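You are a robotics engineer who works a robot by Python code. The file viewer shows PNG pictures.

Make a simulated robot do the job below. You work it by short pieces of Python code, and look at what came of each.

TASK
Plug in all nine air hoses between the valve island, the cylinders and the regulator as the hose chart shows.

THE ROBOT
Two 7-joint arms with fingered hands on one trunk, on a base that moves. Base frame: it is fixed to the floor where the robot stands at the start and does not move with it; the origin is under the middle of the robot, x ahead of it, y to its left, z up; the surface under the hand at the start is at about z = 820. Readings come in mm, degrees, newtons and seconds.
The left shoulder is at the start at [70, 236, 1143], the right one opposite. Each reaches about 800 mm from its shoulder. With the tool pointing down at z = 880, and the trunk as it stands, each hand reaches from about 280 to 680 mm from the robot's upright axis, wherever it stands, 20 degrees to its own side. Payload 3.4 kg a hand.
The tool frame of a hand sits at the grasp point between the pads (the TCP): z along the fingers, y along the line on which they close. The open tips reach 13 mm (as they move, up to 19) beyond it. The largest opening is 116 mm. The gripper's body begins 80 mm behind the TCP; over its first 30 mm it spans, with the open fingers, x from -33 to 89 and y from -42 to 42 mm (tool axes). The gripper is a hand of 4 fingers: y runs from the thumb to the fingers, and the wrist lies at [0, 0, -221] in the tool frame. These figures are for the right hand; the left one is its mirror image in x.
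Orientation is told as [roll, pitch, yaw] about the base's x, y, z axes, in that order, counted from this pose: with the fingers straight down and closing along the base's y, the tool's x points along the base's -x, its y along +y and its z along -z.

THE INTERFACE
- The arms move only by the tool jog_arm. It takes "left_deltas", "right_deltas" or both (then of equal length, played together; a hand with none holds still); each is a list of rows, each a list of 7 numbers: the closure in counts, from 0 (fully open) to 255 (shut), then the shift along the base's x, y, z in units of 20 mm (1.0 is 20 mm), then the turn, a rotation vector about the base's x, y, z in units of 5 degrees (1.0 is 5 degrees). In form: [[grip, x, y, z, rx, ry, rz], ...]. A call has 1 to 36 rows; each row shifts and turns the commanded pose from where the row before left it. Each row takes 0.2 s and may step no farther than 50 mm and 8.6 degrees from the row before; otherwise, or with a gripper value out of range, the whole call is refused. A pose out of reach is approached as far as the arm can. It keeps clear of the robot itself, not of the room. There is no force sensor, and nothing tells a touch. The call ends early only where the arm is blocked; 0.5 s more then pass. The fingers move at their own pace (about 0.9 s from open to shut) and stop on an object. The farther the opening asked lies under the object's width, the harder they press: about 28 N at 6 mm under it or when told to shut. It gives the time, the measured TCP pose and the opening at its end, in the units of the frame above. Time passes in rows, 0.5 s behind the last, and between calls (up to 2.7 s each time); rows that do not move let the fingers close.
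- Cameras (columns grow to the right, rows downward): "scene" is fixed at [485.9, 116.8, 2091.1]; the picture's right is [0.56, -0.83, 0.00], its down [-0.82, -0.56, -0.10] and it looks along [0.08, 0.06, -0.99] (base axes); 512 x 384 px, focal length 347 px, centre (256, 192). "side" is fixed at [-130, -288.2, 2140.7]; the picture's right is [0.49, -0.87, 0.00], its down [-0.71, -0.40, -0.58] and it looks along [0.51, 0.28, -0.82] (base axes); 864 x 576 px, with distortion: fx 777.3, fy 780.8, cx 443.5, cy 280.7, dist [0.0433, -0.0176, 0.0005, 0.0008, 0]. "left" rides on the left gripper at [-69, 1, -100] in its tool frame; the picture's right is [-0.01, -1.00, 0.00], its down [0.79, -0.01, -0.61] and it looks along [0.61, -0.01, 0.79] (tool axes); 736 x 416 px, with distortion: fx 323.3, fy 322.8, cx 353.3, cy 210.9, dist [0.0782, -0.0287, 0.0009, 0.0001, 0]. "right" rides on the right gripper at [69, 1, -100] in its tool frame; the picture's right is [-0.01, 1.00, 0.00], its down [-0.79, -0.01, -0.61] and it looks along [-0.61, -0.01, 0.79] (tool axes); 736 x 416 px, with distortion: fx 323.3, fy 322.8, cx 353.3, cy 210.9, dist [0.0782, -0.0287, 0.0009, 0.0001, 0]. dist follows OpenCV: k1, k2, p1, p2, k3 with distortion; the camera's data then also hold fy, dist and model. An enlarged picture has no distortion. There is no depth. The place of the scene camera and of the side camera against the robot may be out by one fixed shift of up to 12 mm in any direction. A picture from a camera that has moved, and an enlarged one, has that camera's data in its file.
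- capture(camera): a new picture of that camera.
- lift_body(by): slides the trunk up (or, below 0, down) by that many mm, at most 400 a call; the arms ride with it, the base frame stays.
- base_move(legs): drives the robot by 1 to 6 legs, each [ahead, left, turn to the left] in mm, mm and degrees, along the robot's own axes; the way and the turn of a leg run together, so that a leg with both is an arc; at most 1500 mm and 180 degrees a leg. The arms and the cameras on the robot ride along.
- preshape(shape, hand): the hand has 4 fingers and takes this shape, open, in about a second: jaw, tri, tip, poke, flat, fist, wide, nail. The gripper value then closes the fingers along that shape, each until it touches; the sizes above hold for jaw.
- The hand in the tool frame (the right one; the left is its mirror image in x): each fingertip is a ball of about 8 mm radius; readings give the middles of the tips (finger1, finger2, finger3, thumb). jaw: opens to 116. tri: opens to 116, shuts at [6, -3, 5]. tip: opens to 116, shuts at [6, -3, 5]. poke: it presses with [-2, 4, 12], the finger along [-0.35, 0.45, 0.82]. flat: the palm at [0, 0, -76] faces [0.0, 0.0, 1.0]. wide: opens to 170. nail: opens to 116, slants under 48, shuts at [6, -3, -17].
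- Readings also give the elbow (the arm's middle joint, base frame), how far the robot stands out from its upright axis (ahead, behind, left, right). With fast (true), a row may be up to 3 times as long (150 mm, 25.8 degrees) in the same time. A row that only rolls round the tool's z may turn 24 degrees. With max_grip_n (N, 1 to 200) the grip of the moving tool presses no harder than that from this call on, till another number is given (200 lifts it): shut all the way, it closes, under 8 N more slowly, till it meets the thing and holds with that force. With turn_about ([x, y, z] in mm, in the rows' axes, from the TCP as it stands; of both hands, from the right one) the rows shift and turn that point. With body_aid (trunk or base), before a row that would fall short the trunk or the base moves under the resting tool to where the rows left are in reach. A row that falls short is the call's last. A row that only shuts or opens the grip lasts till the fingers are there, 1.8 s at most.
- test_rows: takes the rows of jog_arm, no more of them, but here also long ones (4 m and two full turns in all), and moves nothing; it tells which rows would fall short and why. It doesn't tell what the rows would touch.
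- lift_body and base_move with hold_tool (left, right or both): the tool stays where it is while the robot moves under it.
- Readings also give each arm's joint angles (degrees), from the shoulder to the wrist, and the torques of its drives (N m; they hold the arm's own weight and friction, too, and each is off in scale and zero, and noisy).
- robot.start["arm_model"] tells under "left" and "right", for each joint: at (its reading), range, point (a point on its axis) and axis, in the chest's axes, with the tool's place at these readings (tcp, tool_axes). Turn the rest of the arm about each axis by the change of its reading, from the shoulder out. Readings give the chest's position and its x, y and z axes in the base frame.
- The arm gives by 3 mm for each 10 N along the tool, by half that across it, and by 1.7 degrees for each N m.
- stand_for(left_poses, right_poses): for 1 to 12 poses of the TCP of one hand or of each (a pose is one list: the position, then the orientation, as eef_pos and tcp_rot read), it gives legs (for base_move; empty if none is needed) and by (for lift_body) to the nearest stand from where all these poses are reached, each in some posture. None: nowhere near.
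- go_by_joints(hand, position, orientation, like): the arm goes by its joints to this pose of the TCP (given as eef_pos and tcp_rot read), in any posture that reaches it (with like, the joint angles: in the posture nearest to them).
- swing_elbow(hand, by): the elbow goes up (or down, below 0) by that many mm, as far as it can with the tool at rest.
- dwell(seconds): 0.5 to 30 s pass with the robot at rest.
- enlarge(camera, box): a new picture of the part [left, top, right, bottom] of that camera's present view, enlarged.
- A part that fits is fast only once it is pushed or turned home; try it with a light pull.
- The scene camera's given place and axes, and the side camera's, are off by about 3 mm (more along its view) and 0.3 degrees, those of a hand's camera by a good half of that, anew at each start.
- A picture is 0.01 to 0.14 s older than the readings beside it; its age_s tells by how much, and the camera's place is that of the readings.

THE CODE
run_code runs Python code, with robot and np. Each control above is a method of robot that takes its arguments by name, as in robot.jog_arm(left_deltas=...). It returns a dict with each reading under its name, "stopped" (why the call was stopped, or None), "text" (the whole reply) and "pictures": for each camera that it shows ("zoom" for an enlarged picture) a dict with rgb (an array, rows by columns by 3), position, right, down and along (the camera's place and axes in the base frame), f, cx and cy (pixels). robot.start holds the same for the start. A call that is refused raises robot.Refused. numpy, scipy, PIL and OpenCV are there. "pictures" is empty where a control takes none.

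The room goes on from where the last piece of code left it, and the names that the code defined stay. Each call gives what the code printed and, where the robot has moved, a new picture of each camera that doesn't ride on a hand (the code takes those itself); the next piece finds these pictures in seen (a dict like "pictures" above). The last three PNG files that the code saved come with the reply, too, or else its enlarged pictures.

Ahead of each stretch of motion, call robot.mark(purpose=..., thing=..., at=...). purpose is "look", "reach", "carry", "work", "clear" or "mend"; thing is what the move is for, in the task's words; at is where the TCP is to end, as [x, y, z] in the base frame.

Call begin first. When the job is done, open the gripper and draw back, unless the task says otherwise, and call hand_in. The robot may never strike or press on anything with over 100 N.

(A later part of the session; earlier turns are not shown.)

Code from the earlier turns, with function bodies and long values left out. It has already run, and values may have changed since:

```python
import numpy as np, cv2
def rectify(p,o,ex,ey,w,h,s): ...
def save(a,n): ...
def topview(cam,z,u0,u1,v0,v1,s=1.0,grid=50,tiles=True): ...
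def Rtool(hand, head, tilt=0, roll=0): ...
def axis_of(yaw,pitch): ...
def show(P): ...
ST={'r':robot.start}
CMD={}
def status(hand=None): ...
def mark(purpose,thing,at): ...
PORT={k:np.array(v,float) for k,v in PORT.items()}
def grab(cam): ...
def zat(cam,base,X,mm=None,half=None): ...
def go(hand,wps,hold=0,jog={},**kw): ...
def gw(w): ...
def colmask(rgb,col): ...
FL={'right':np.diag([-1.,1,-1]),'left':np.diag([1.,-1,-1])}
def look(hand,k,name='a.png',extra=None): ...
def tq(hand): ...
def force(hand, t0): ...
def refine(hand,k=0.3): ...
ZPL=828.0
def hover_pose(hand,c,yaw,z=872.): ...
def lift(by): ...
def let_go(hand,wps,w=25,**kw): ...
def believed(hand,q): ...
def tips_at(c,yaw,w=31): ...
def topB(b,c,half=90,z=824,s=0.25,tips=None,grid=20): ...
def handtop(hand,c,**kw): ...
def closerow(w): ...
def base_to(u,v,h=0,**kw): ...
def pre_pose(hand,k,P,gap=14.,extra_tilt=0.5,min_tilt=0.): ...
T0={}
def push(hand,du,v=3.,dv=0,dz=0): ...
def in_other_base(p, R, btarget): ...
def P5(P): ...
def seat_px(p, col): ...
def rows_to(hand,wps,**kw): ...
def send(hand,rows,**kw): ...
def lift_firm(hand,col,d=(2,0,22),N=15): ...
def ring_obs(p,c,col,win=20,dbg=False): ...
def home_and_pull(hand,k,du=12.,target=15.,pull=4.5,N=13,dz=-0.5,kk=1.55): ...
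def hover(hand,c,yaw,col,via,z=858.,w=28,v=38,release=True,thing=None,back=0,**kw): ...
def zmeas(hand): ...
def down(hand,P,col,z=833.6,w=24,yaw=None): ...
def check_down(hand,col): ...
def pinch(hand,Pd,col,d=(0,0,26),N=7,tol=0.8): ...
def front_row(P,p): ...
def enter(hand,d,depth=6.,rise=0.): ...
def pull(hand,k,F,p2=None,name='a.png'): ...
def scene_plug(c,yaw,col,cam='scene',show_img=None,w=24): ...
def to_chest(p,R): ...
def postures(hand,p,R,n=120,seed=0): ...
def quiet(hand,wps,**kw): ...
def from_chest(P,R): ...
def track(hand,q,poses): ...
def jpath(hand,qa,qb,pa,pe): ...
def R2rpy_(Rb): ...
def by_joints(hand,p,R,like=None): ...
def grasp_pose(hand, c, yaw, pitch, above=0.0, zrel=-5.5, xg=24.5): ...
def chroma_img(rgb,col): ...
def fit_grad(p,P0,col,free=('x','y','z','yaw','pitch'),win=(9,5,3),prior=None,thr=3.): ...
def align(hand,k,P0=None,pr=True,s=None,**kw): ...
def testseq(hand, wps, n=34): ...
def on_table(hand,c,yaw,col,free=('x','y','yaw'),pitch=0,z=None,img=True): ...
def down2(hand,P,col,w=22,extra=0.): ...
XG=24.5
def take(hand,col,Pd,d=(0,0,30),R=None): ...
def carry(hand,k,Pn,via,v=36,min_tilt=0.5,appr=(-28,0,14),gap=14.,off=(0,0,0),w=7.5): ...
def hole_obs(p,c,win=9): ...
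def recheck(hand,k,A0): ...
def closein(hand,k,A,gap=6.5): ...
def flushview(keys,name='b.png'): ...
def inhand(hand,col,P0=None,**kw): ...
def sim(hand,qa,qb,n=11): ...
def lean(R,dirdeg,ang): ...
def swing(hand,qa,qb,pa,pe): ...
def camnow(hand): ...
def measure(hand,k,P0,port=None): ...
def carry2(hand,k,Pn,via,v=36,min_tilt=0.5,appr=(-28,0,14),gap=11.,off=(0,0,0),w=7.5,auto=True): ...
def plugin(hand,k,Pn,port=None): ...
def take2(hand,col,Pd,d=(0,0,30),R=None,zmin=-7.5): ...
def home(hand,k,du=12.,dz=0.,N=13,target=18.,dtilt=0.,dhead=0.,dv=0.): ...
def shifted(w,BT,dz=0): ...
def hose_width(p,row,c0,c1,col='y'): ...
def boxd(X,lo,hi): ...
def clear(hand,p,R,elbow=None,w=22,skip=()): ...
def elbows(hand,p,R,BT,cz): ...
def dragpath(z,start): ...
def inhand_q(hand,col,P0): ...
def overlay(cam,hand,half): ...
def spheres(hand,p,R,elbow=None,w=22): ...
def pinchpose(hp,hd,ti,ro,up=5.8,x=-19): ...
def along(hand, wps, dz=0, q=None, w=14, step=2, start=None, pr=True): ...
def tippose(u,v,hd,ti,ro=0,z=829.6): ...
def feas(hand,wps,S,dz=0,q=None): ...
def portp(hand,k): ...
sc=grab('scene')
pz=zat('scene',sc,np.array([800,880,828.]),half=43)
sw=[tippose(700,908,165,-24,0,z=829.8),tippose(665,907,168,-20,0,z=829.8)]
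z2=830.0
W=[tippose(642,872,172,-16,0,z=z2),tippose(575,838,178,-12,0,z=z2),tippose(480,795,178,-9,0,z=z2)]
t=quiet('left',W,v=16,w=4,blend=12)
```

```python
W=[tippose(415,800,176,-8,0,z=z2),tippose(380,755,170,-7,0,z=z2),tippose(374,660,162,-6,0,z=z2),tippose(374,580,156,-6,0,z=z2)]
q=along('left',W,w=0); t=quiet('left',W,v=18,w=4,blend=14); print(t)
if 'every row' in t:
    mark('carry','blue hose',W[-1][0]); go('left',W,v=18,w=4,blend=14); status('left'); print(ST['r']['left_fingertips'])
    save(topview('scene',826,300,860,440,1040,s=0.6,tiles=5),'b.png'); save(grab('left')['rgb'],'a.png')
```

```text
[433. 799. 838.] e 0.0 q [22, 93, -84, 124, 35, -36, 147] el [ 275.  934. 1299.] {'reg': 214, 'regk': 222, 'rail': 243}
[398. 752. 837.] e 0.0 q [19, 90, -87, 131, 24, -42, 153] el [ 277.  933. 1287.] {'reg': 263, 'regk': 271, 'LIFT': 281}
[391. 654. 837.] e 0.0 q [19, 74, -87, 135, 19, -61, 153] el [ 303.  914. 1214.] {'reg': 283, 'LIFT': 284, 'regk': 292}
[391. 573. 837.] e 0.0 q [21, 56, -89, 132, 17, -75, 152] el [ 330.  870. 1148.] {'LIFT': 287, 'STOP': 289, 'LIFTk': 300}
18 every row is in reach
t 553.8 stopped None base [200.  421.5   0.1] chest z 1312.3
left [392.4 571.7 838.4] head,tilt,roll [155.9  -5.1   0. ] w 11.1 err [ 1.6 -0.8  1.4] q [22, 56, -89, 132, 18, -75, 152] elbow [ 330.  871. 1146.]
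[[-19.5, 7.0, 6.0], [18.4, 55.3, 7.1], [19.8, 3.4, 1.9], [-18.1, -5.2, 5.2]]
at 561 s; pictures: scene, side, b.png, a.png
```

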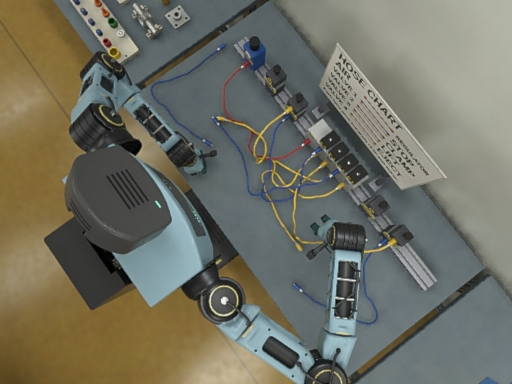

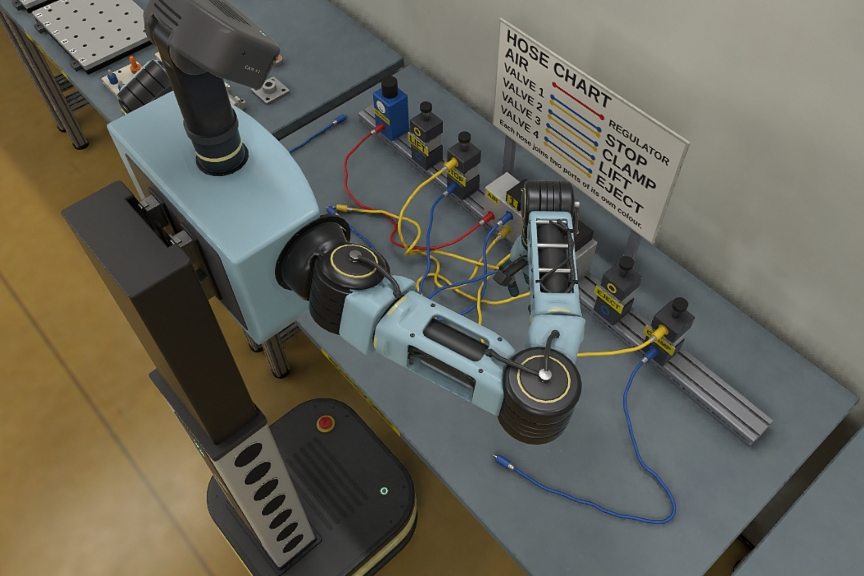

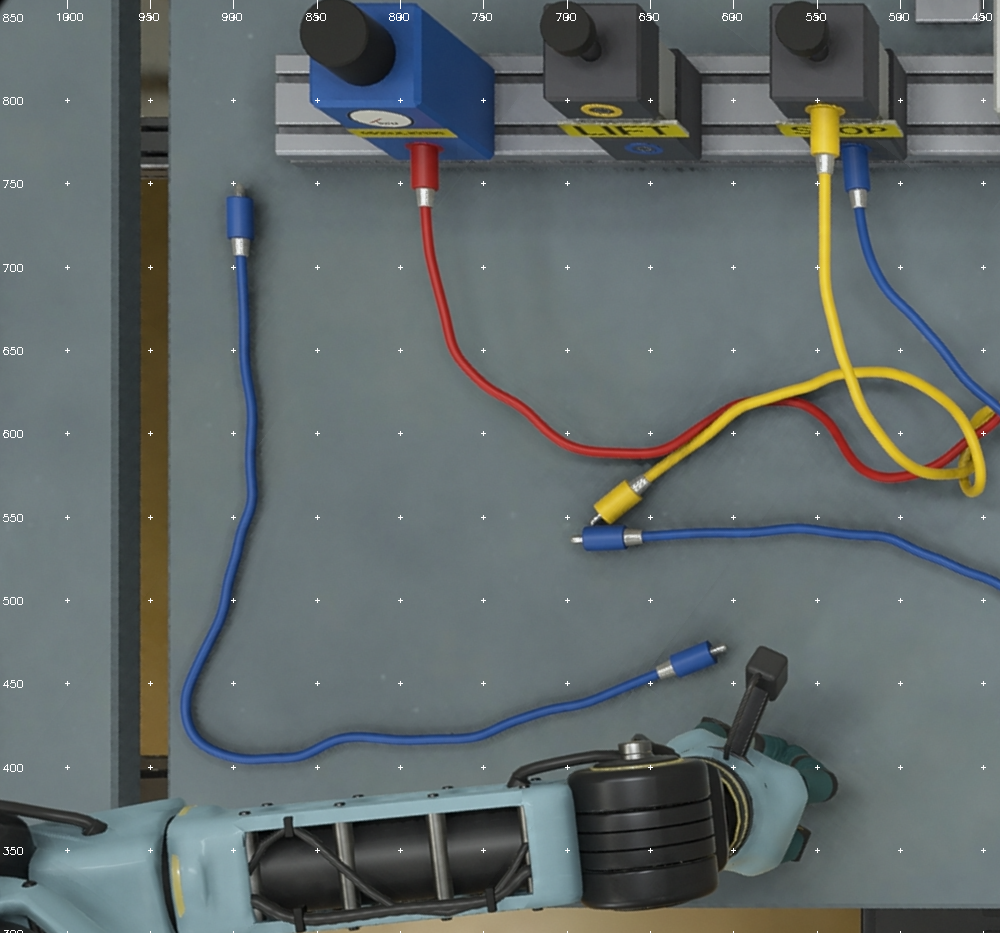

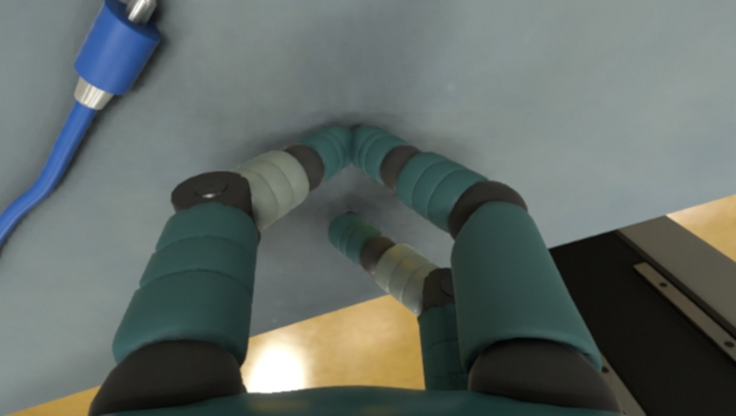

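```python
PA=scene_plug([537,679],91,'b'); PY=scene_plug([558,669],128,'y'); PB1=scene_plug([464,626],-70,'b')
sc=grab('scene'); pz=zat('scene',sc,np.array([545,655,828.]),half=43)
save(topB(pz,[550,655],half=70,z=827,s=0.2,grid=10,tips=tips_at([PA['x'],PA['y']],PA['yaw'],22)),'a.png')
sd=grab('side'); save(zat('side',sd,np.array([550,660,828.]),half=72)['rgb'],'b.png'); print(XG,ZPL)
```

```text
scene {'x': 537.25, 'y': 676.33, 'z': 828.0, 'yaw': 92.35, 'pitch': 0.0, 'r': 7.5, 'L': 23.7, 'rms': 0.35}
scene {'x': 558.7, 'y': 668.9, 'z': 828.0, 'yaw': 129.1, 'pitch': 0.0, 'r': 7.5, 'L': 23.7, 'rms': 0.29}
scene {'x': 464.58, 'y': 623.51, 'z': 828.0, 'yaw': -68.84, 'pitch': 0.0, 'r': 7.5, 'L': 23.7, 'rms': 0.28}
24.5 828.0
at 566 s; pictures: a.png, b.png
```

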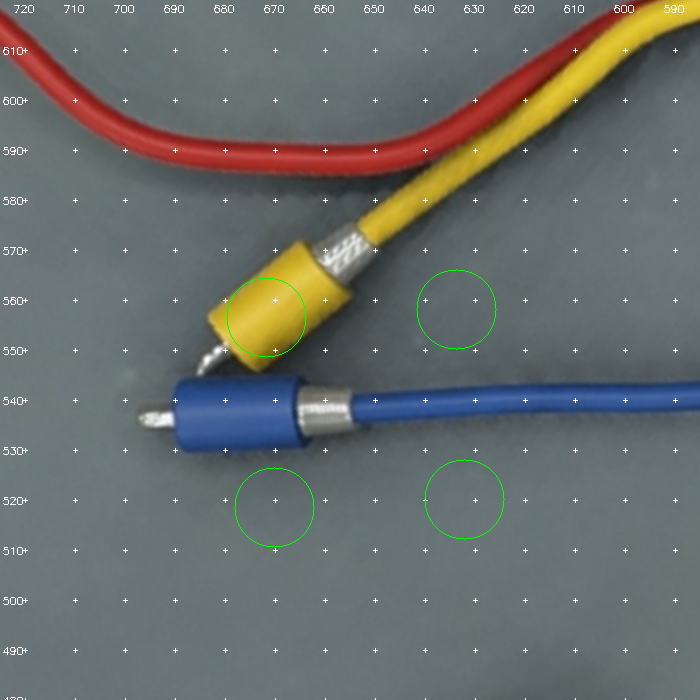

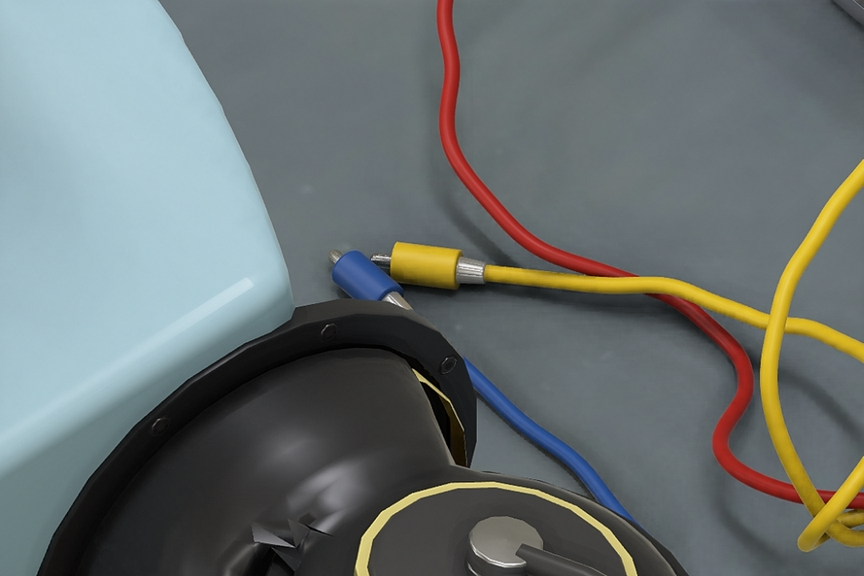

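```python
TILT=-1.8; p0,Rc=CMD['left']; Rh=Rtool('left',92,TILT); g=np.array([534.7,626,858.])
W=[(p0+[2,0,14],Rc,gw(8)),((440,590,868),Rtool('left',135,-4),gw(22)),(g+[-6,-2,6],Rh,gw(22)),(g,Rh,gw(22))]
pp,pR=pre_pose('left','LIFTb',dict(x=24,y=0,z=-5,yaw=0,pitch=2))
t=testseq('left',W+[(g-[0,0,23],Rh),((507,626,835),Rh),((515,652,834),Rh),((520,655,880),Rh),((590,660,915),Rtool('left',30,0)),(pp+[-28,0,14],pR),(pp,pR),(pp+[26,0,0],pR)]); print(t)
if 'every row' in t:
    mark('reach','blue hose plug',g-[20,-26,24]); go('left',W,v=30,blend=10); status('left'); print(ST['r']['left_fingertips'],refine('left',0.6))
    P=on_table('left',[PA['x'],PA['y']],PA['yaw'],'b')
    b=believed('left',grab('left')); M=Rh@FL['left']
    save(topB(b,[545,655],half=65,z=827,s=0.2,grid=10,tips=[g+M@[x,y,0] for x in(19,-19) for y in(19,-19)]),'b.png')
```

```text
23 every row is in reach
t 571.2 stopped None base [200.  421.5   0.1] chest z 1312.2
left [533.8 626.5 858.7] head,tilt,roll [91.8 -1.   0.2] w 21.1 err [-0.9  0.5  0.7] q [47, 58, -87, 116, 53, -70, 66] elbow [ 395.  876. 1198.]
[[-18.3, 18.8, 4.7], [19.3, 18.6, 5.0], [19.1, -19.4, 5.3], [-19.0, -18.3, 4.9]] [-1.5  0.3  1.1]
plug {'x': 537.36, 'y': 672.41, 'z': 828.0, 'yaw': 92.25, 'pitch': 0.0, 'rms': 0.11, 'n': 285.0} 
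free {'x': 537.35, 'y': 672.85, 'z': 827.61, 'yaw': 92.32, 'pitch': 0.74, 'rms': 0.06, 'n': 283.0}
at 571 s; pictures: scene, side, a.png, b.png
```

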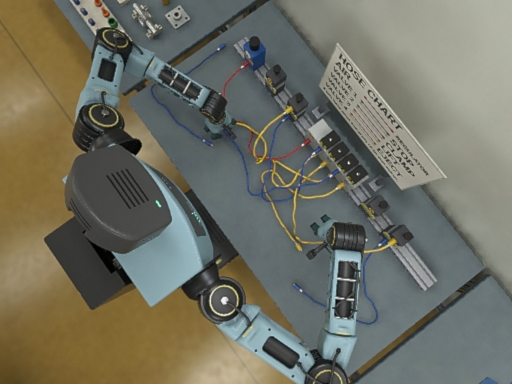

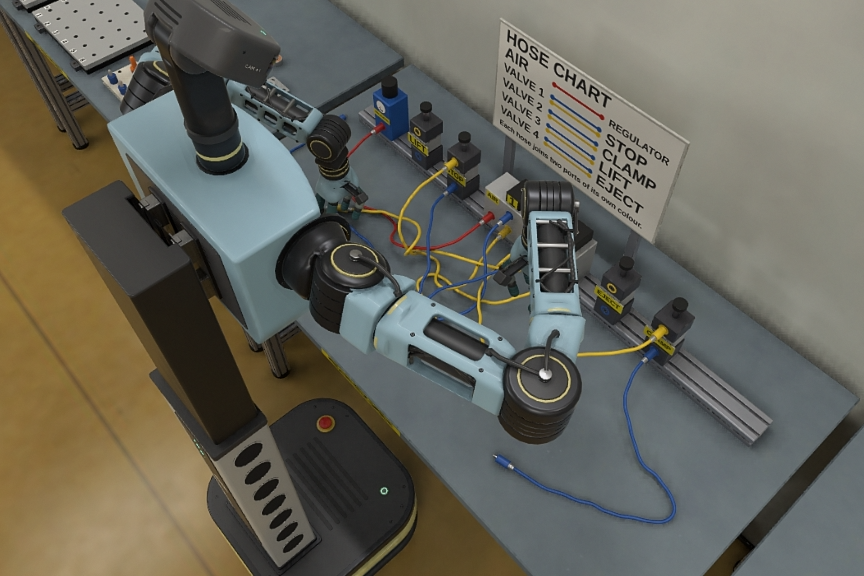

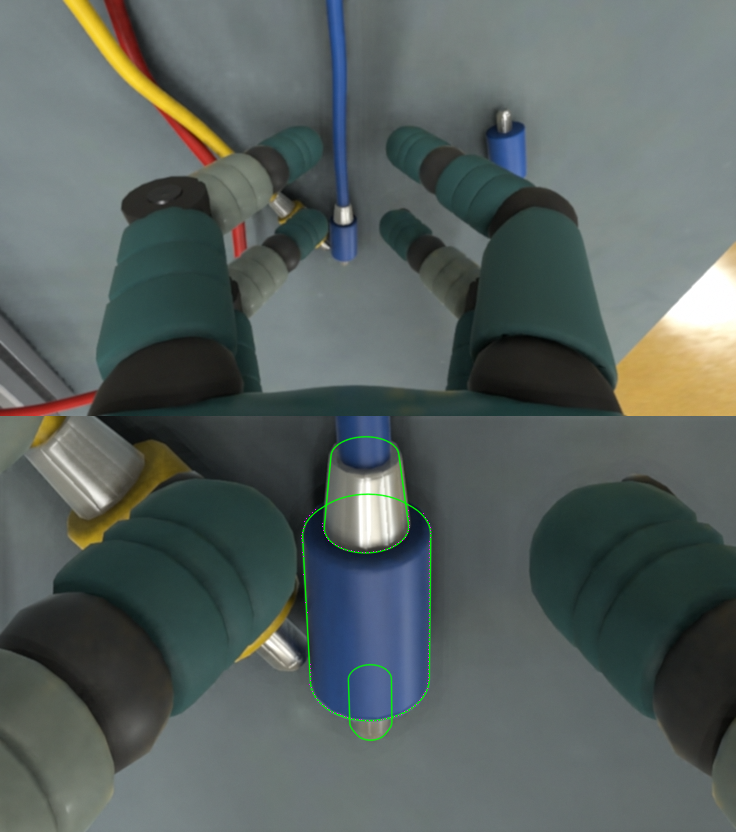

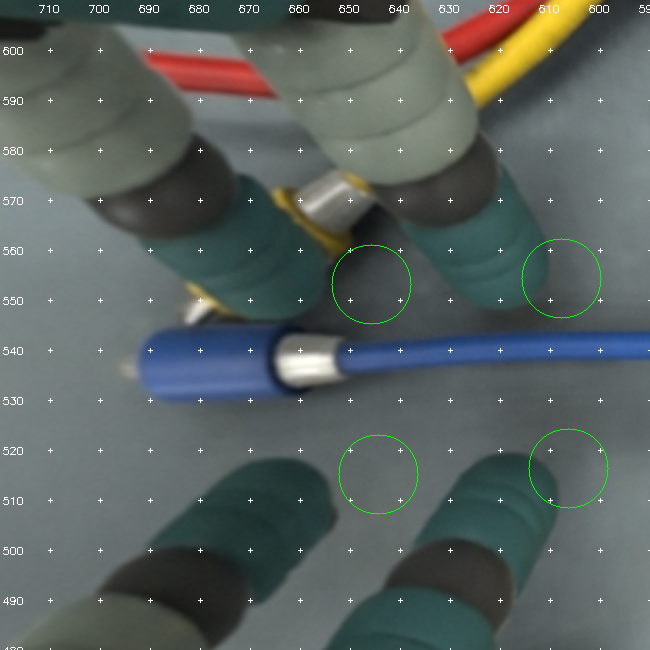

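```python
T0['left']=tq('left')
W=[((534,621,845),Rh),((533.5,621,835.2),Rh),((511,623,835.2),Rh)]
mark('reach','blue hose plug',(517,648,834)); go('left',W,v=10,blend=3,ease=False); status('left'); print(ST['r']['left_fingertips'],force('left',T0['left']))
P=on_table('left',[523,672],88,'b')
```

```text
t 572.8 stopped None base [200.  421.5   0.1] chest z 1311.5
left [512.9 622.9 835.7] head,tilt,roll [91.9 -1.1  0.1] w 21.6 err [ 1.9 -0.1  0.5] q [45, 57, -91, 116, 49, -67, 70] elbow [ 387.  872. 1189.]
[[-19.3, 20.2, 4.8], [19.3, 18.6, 5.0], [19.1, -19.4, 5.3], [-19.0, -18.3, 4.9]] [-1.6  0.2 -0.8]
plug {'x': 518.61, 'y': 676.11, 'z': 828.0, 'yaw': 91.35, 'pitch': 0.0, 'rms': 0.05, 'n': 243.0} 
free {'x': 518.6, 'y': 674.92, 'z': 828.44, 'yaw': 91.7, 'pitch': 4.12, 'rms': 0.05, 'n': 319.0}
at 573 s; pictures: scene, side, a.png
```

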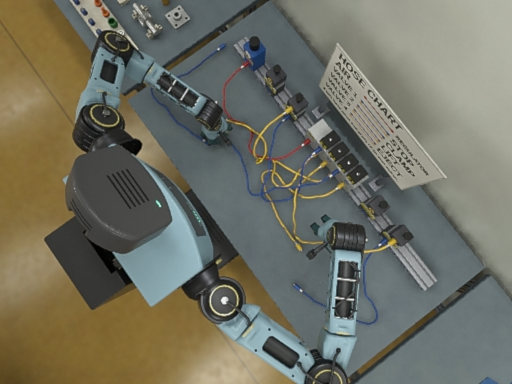

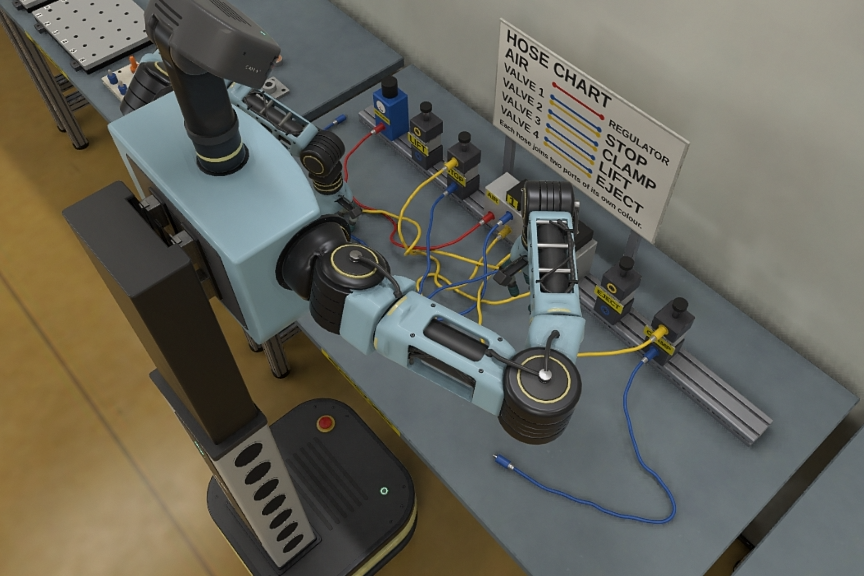

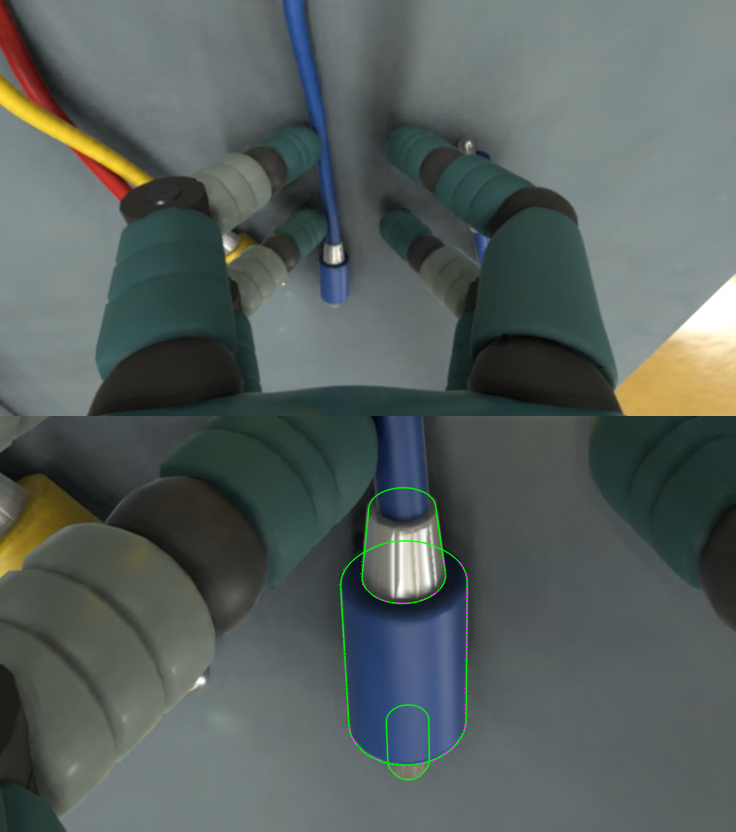

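```python
gq,Rq=hover_pose('left',[518.4,675.3],91.6,834.0)
W=[((gq[0]-0.3,631,835.0),Rq,gw(18.5)),(gq,Rq,gw(18.5))]
go('left',W,v=9,blend=2,ease=False); status('left')
Pd=check_down('left','b'); print(Pd['dz'])
```

```text
t 574.1 stopped None base [200.  421.5   0.1] chest z 1312.7
left [520.1 649.6 834.4] head,tilt,roll [91.3 -1.1  0.1] w 17.2 err [ 1.1 -1.2  0.4] q [45, 61, -90, 115, 51, -64, 64] elbow [ 378.  884. 1198.]
down {'x': 23.95, 'y': -1.36, 'z': -4.13, 'yaw': 2.67, 'pitch': 0.84, 'rms': 0.06, 'n': 281.0} z 834.2 F [-0.4  2.  -3.5]
0.4610221746057821
at 574 s; pictures: scene, side, a.png
```

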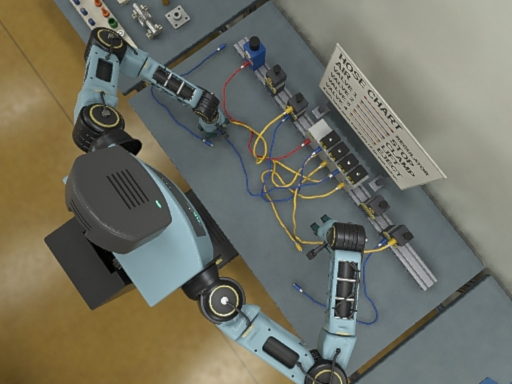

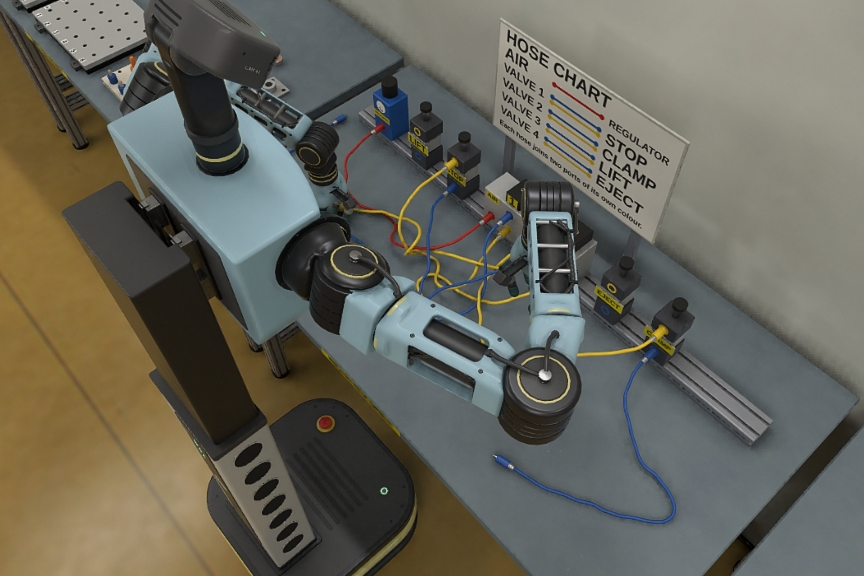

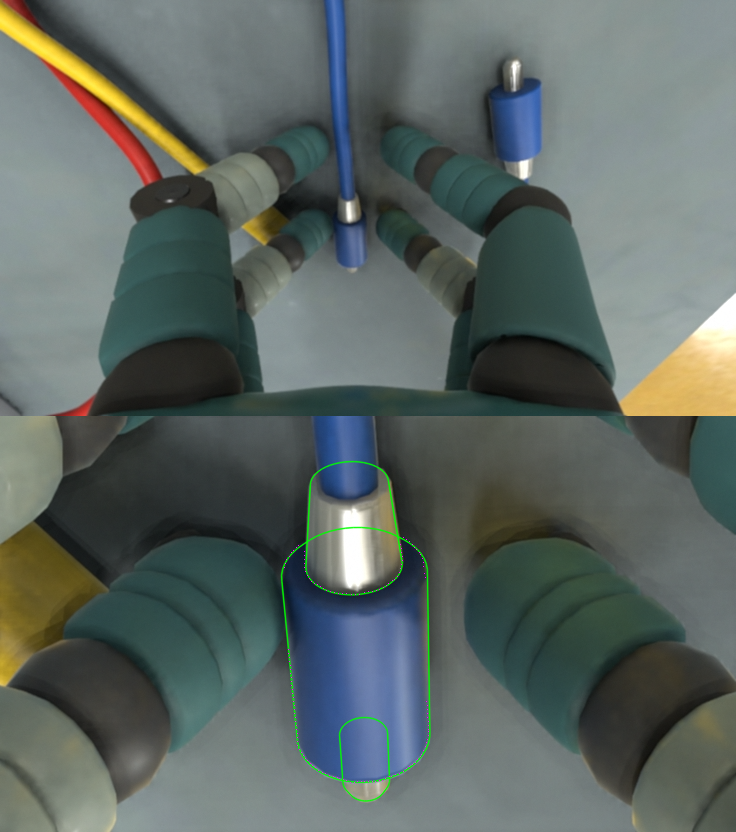

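```python
Pn=take2('left','b',Pd,d=(-3,0,30))
if Pn:
    via=[((545,655,897),Rtool('left',70,0)),((610,648,912),Rtool('left',22,0))]
    pp,pR=pre_pose('left','LIFTb',Pn,min_tilt=0.8,gap=11); t=testseq('left',via+[(pp+[-28,0,14],pR),(pp,pR),(pp+[24,0,0],pR)]); print(t)
    if 'every row' in t: A=carry2('left','LIFTb',Pn,via,v=34,min_tilt=0.8)
```

```text
closed [[-18.9, 10.2, 6.4], [18.4, 13.0, 5.0], [19.0, -12.8, 4.6], [-18.6, -7.5, 6.3]]
lifted {'x': 24.96, 'y': 0.63, 'z': -7.08, 'yaw': 1.18, 'pitch': 2.68, 'rms': 0.08, 'n': 213.0}
13 every row is in reach
t 580.7 stopped None base [200.  421.5   0.1] chest z 1314.1
left [699.4 636.7 884. ] head,tilt,roll [-1.   1.4  0.2] w 0.0 err [ 1.9 -1.2 -1.2] q [64, 41, -90, 82, 71, -70, -46] elbow [ 469.  815. 1216.]
plug {'x': 23.26, 'y': 0.77, 'z': -5.71, 'yaw': 1.09, 'pitch': 0.55, 'rms': 0.05, 'n': 251.0} axis [0.1 1.9]
port [754.6 634.5 879.9] scales [1.0, np.float64(0.996), np.float64(1.004)] d [10.95 -2.49  0.52] t 580.7
plug {'x': 23.16, 'y': 0.77, 'z': -5.69, 'yaw': 1.09, 'pitch': 0.21, 'rms': 0.06, 'n': 253.0} axis [-0.4  1.5]
port [753.6 634.1 880.7] scales [1.0, np.float64(0.989), np.float64(0.993)] d [ 6.61 -0.65 -0.11] t 581.5
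t 582.8 stopped None base [200.  421.5   0.1] chest z 1314.2
left [715.  634.9 884.4] head,tilt,roll [-1.5  1.2  0.3] w 0.0 err [-0.1  0.1 -1.3] q [64, 38, -89, 76, 72, -70, -49] elbow [ 476.  800. 1212.]
[[-18.9, 10.2, 6.4], [19.5, 12.1, 5.0], [19.6, -14.1, 4.6], [-18.6, -7.5, 6.3]] F [6.8 0.2 0.6]
at 583 s; pictures: scene, side, a.png
```

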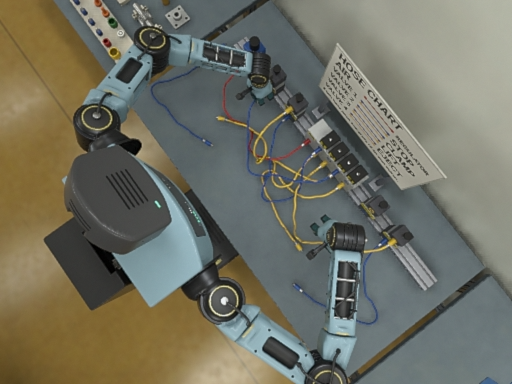

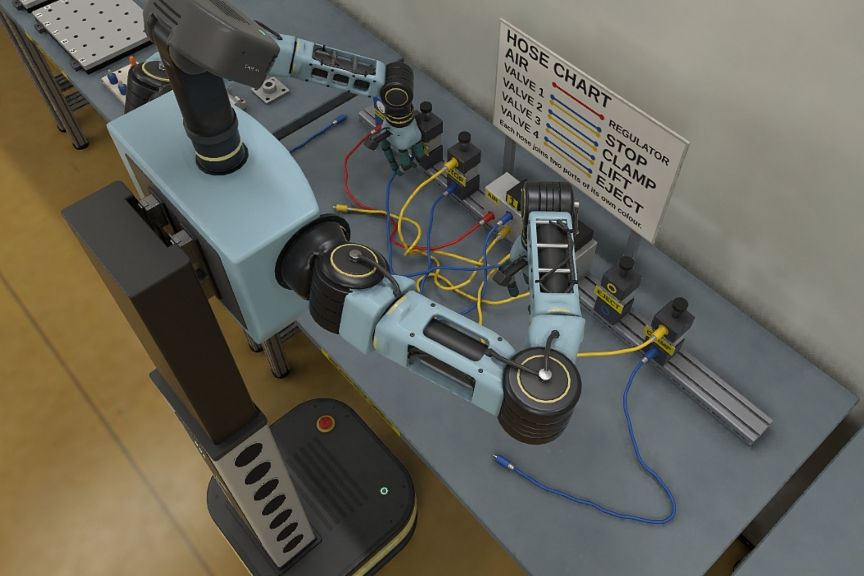

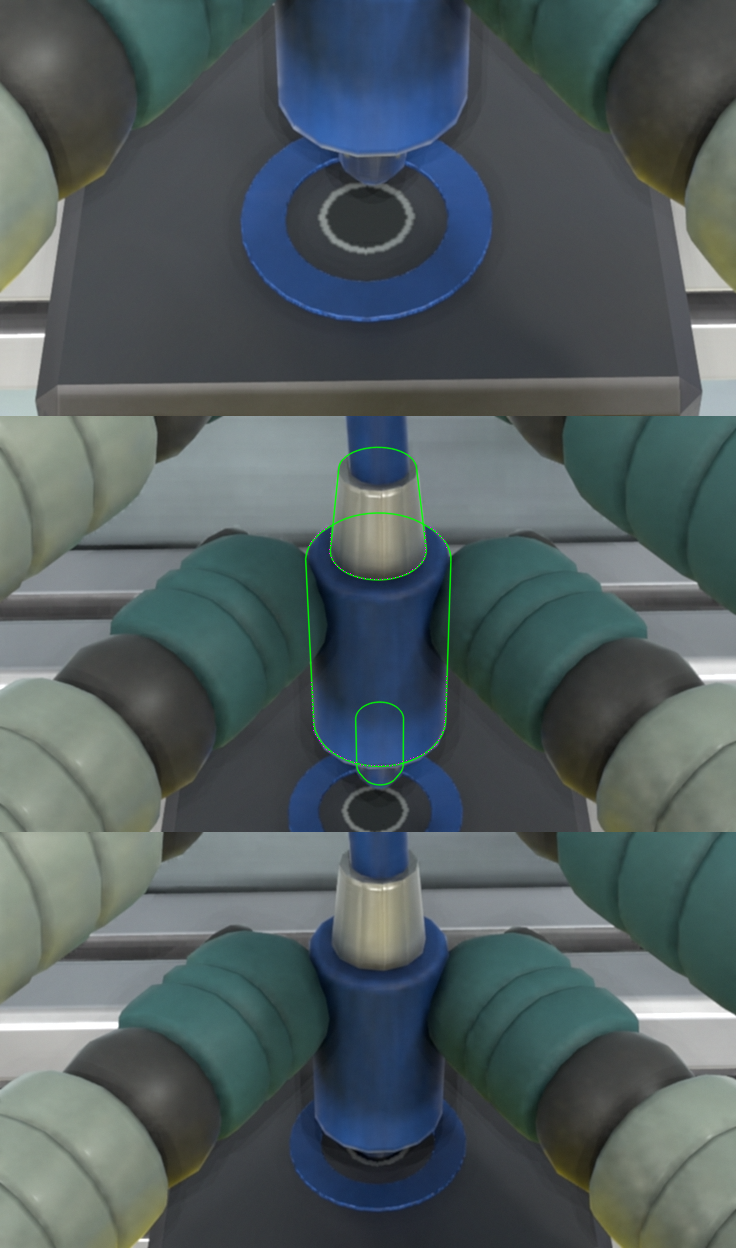

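```python
mark('work','blue hose plug',CMD['left'][0]+[11,0,0])
F,p2=home('left','LIFTb',du=10.5,dz=-0.6,N=14,target=17)
P,p,qq=inhand_q('left','b',A['P']); print(show(P),ST['r']['left_fingertips'])
sd=grab('side'); save(zat('side',sd,PORT['LIFTb']+[-10,0,35],half=72)['rgb'],'b.png')
```

```text
home F [15.8 -0.9 -0.8] [721.1 634.9 884.2] [-1.4  1.   0.3]
{'x': 21.53, 'y': 0.53, 'z': -5.43, 'yaw': 1.2, 'pitch': -0.52, 'rms': 0.06, 'n': 190.0} [[-18.9, 10.2, 6.4], [19.5, 12.1, 5.0], [18.8, -12.3, 5.0], [-18.6, -7.5, 6.3]]
at 584 s; pictures: scene, side, a.png, b.png
```

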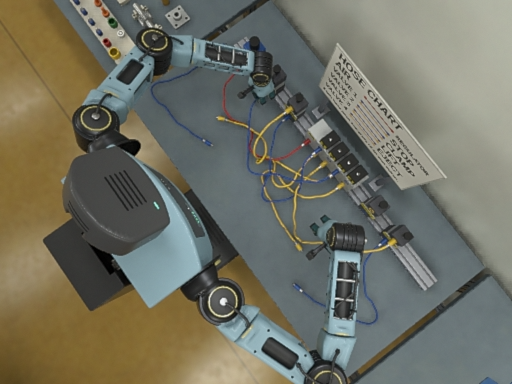

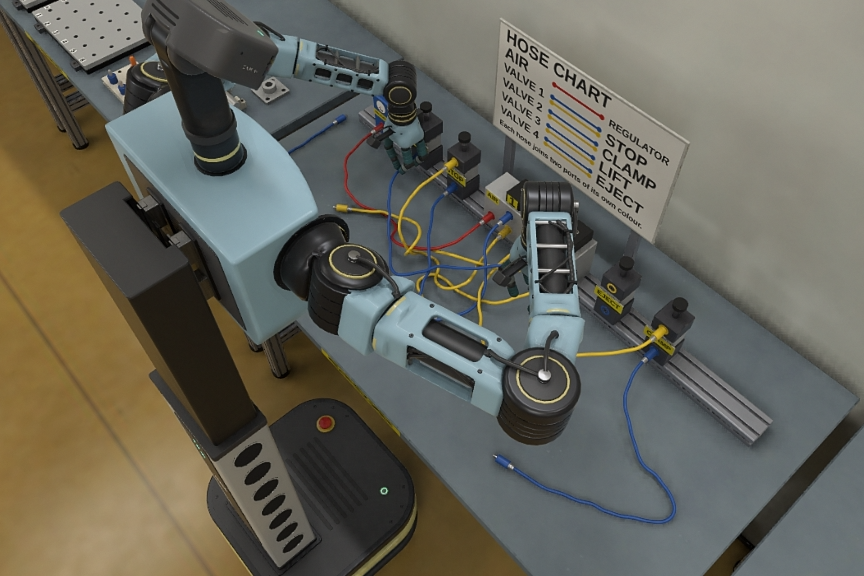

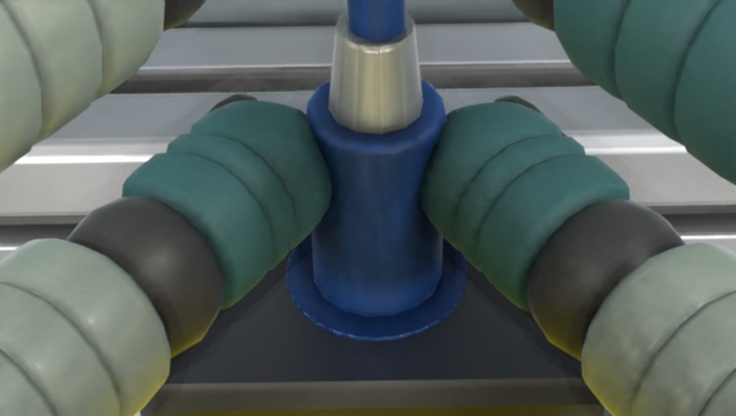

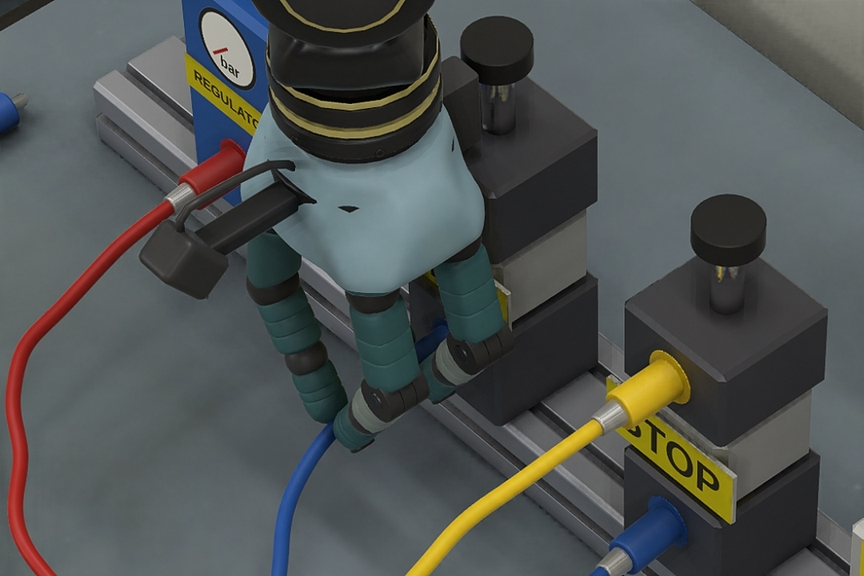

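```python
F2=pull('left','LIFTb',F,p2)
PY=scene_plug([558,669],128,'y')
sc=grab('scene'); pz=zat('scene',sc,np.array([575,645,828.]),half=43)
save(topB(pz,[575,645],half=75,z=827,s=0.2,grid=10,tips=tips_at([PY['x'],PY['y']],PY['yaw'],22)),'b.png')
sd=grab('side'); save(zat('side',sd,np.array([585,630,835.]),half=72)['rgb'],'c.png')
```

```text
push -12.0 F [-7.  -0.4 -2.1] tcp [718.6 634.7 883.8] None
scene {'x': 558.8, 'y': 669.13, 'z': 828.0, 'yaw': 128.87, 'pitch': 0.0, 'r': 7.5, 'L': 23.7, 'rms': 0.32}
at 585 s; pictures: scene, side, a.png, b.png, c.png
```

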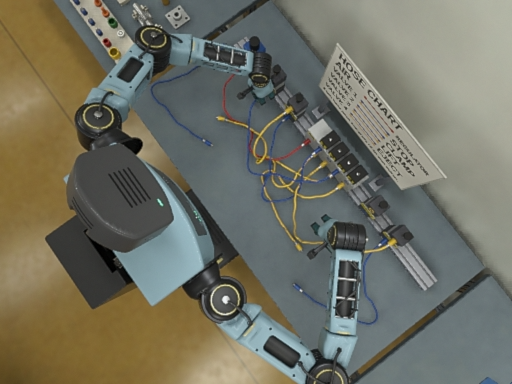

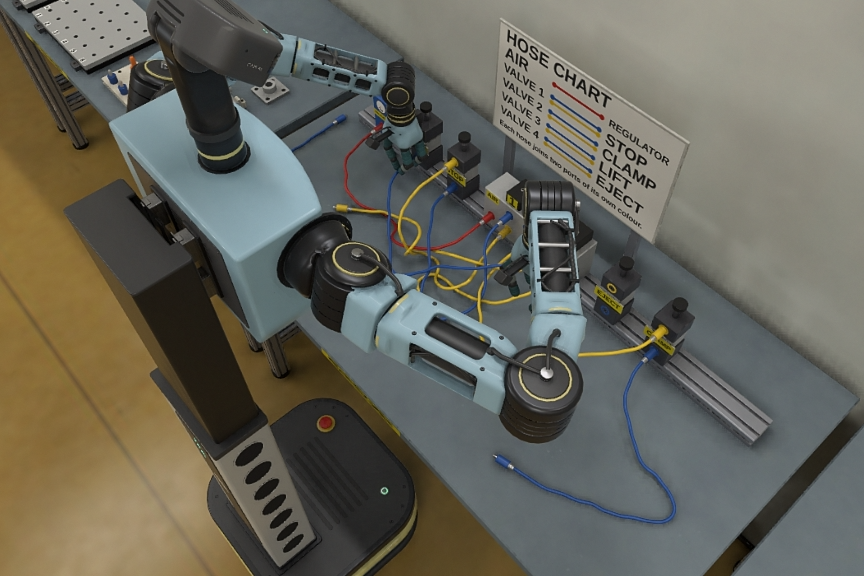

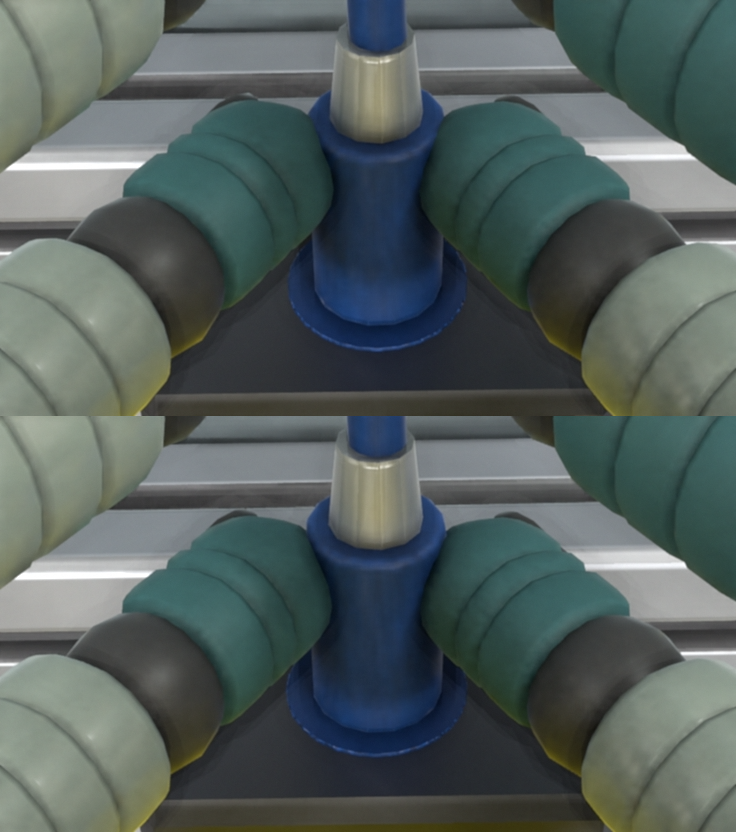

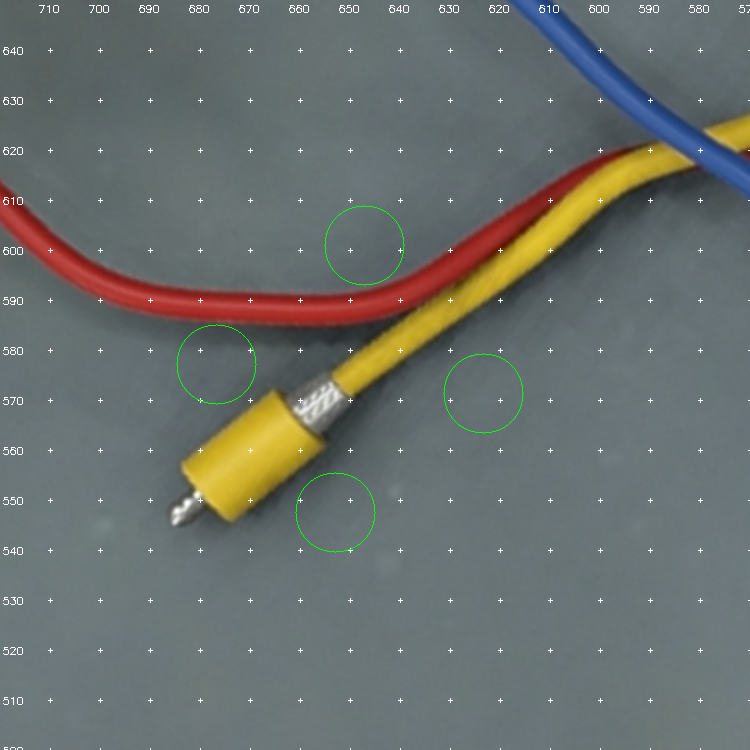

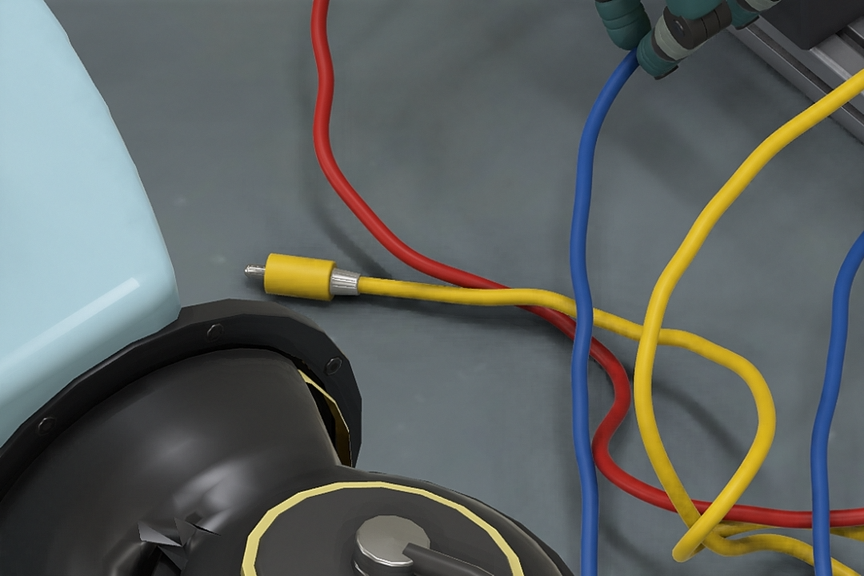

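```python
F3=push('left',8.0,v=5); p3,_=look('left','LIFTb re',name='c.png')
p0,Rc=CMD['left']
g,Rh=grasp_pose('left',[558.8,666.5,829.],129,-12,above=30)
W=[(p0+[-10,0,24],Rc,gw(25)),((660,645,925),Rtool('left',35,0),gw(22)),((590,652,895),Rtool('left',110,-8),gw(19.5)),(g,Rh,gw(19.5))]
pp,pR=pre_pose('left','LIFTy',dict(x=24,y=0,z=-5,yaw=0,pitch=2))
t=testseq('left',W+[(g-[0,0,30],Rh),(g,Rh),((590,670,930),Rtool('left',70,-3)),((640,655,975),Rtool('left',15,0)),(pp+[-28,0,14],pR),(pp,pR),(pp+[26,0,0],pR)]); print(t)
if 'every row' in t:
    mark('reach','yellow hose plug',g-[0,0,30]); let_go('left',W,v=32,blend=12); status('left'); print(refine('left',0.6))
    P=on_table('left',[558.8,666.5],129,'y',pitch=-8,z=829.5)
    flushview(['LIFTb','STOPb','STOPy','reg'],'b.png')
```

```text
push 8.0 F [ 7.2 -0.1 -1.8] tcp [720.  635.4 884. ] None
34 every row is in reach
t 591.3 stopped None base [200.  421.5   0.1] chest z 1313.3
left [575.5 649.2 869.8] head,tilt,roll [128.8 -11.2   0.3] w 20.1 err [2.3 0.5 0.3] q [43, 65, -81, 114, 56, -57, 94] elbow [ 368.  897. 1214.]
[ 1.3 -0.4  0. ]
plug {'x': 559.69, 'y': 665.23, 'z': 829.5, 'yaw': 128.81, 'pitch': 0.0, 'rms': 0.09, 'n': 336.0} 
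free {'x': 559.28, 'y': 665.71, 'z': 828.41, 'yaw': 128.81, 'pitch': 1.17, 'rms': 0.03, 'n': 319.0}
at 591 s; pictures: scene, side, c.png, a.png, b.png
```

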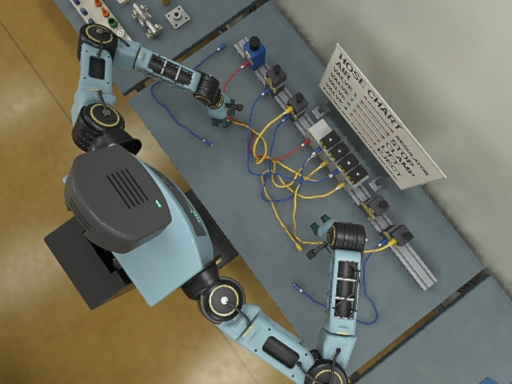

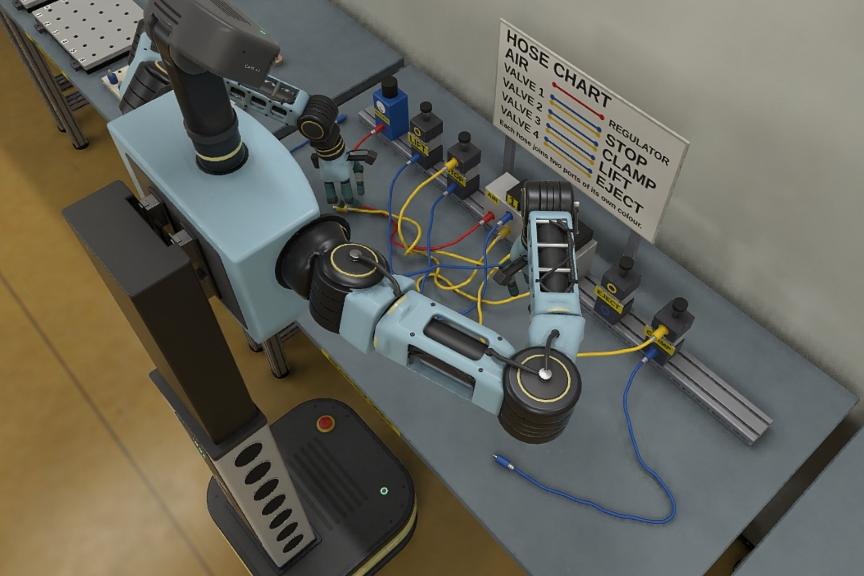

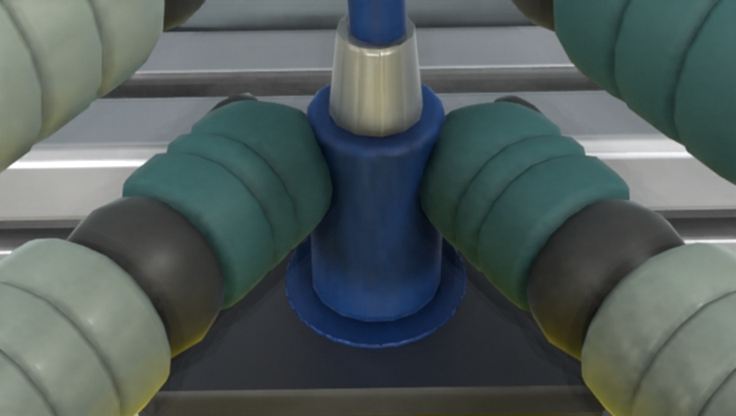

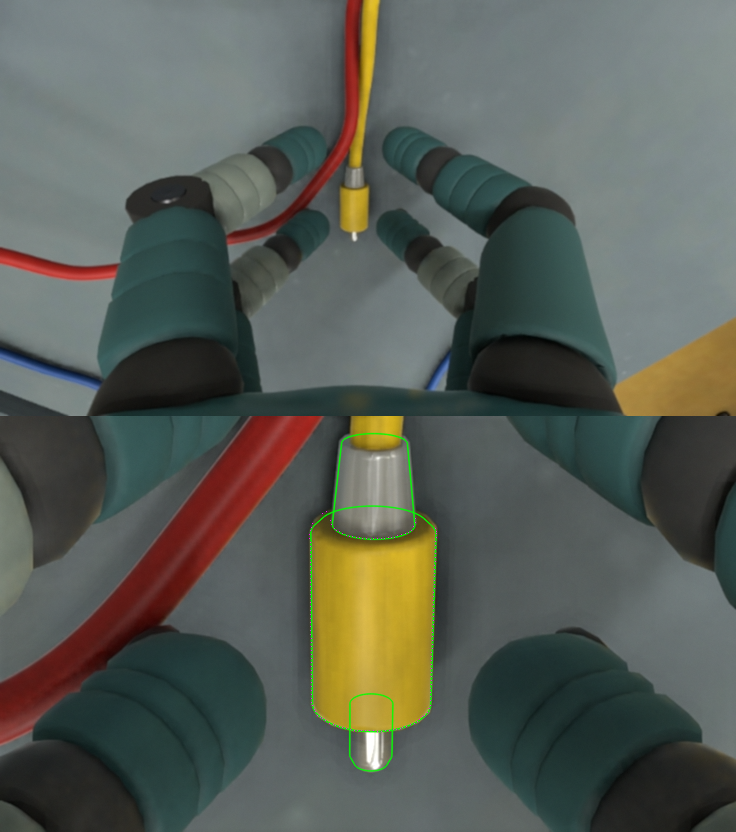

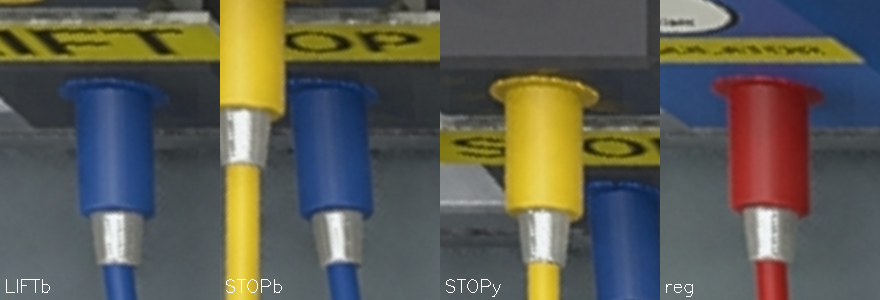

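```python
b=believed('left',grab('left')); sd=grab('side'); ps=zat('side',sd,np.array([585,650,830.]),half=72)
a=axis_of(128.8,0); n=np.array([a[1],-a[0],0]); c=np.array([559.3,665.7,0])
def strip(p,z,off=(0,0,0),col='r'):
    im=rectify(p,c+np.array(off)+[0,0,z]+a*30-n*20,n,-a,400,700,0.2); m=colmask(im,col); out={}
    for x in(10,0,-10,-20,-30,-40,-50,-60):
        r=np.nonzero(m[int((30-x)/0.2)])[0]
        out[x]=round(float(np.median(r))*0.2-20,1) if len(r)>10 else None
    return im,out
ims=[]
for z in(824,830,836):
    i1,o1=strip(b,z); i2,o2=strip(ps,z,off=(-0.5,3.3,0)); print(z,o1,'\n   ',o2, strip(ps,z,off=(-0.5,3.3,0),col='y')[1][0])
    if z==830: ims=[i1,i2]
save(np.hstack(ims),'a.png')
```

```text
824 {10: 40.1, 0: 28.8, -10: 20.8, -20: 13.2, -30: 7.0, -40: 3.1, -50: 1.8, -60: 1.9} 
    {10: None, 0: None, -10: None, -20: None, -30: None, -40: 15.5, -50: 12.7, -60: 11.3} 3.3
830 {10: 43.3, 0: 30.0, -10: 22.0, -20: 14.2, -30: 7.4, -40: 3.4, -50: 1.9, -60: 2.0} 
    {10: None, 0: None, -10: None, -20: None, -30: None, -40: 11.1, -50: 8.2, -60: 6.5} -1.7
836 {10: 48.1, 0: 32.6, -10: 23.1, -20: 15.4, -30: 8.3, -40: 3.8, -50: 2.0, -60: 1.9} 
    {10: None, 0: None, -10: None, -20: None, -30: None, -40: 6.7, -50: 3.6, -60: 1.7} -10.6
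at 591 s; pictures: a.png
```

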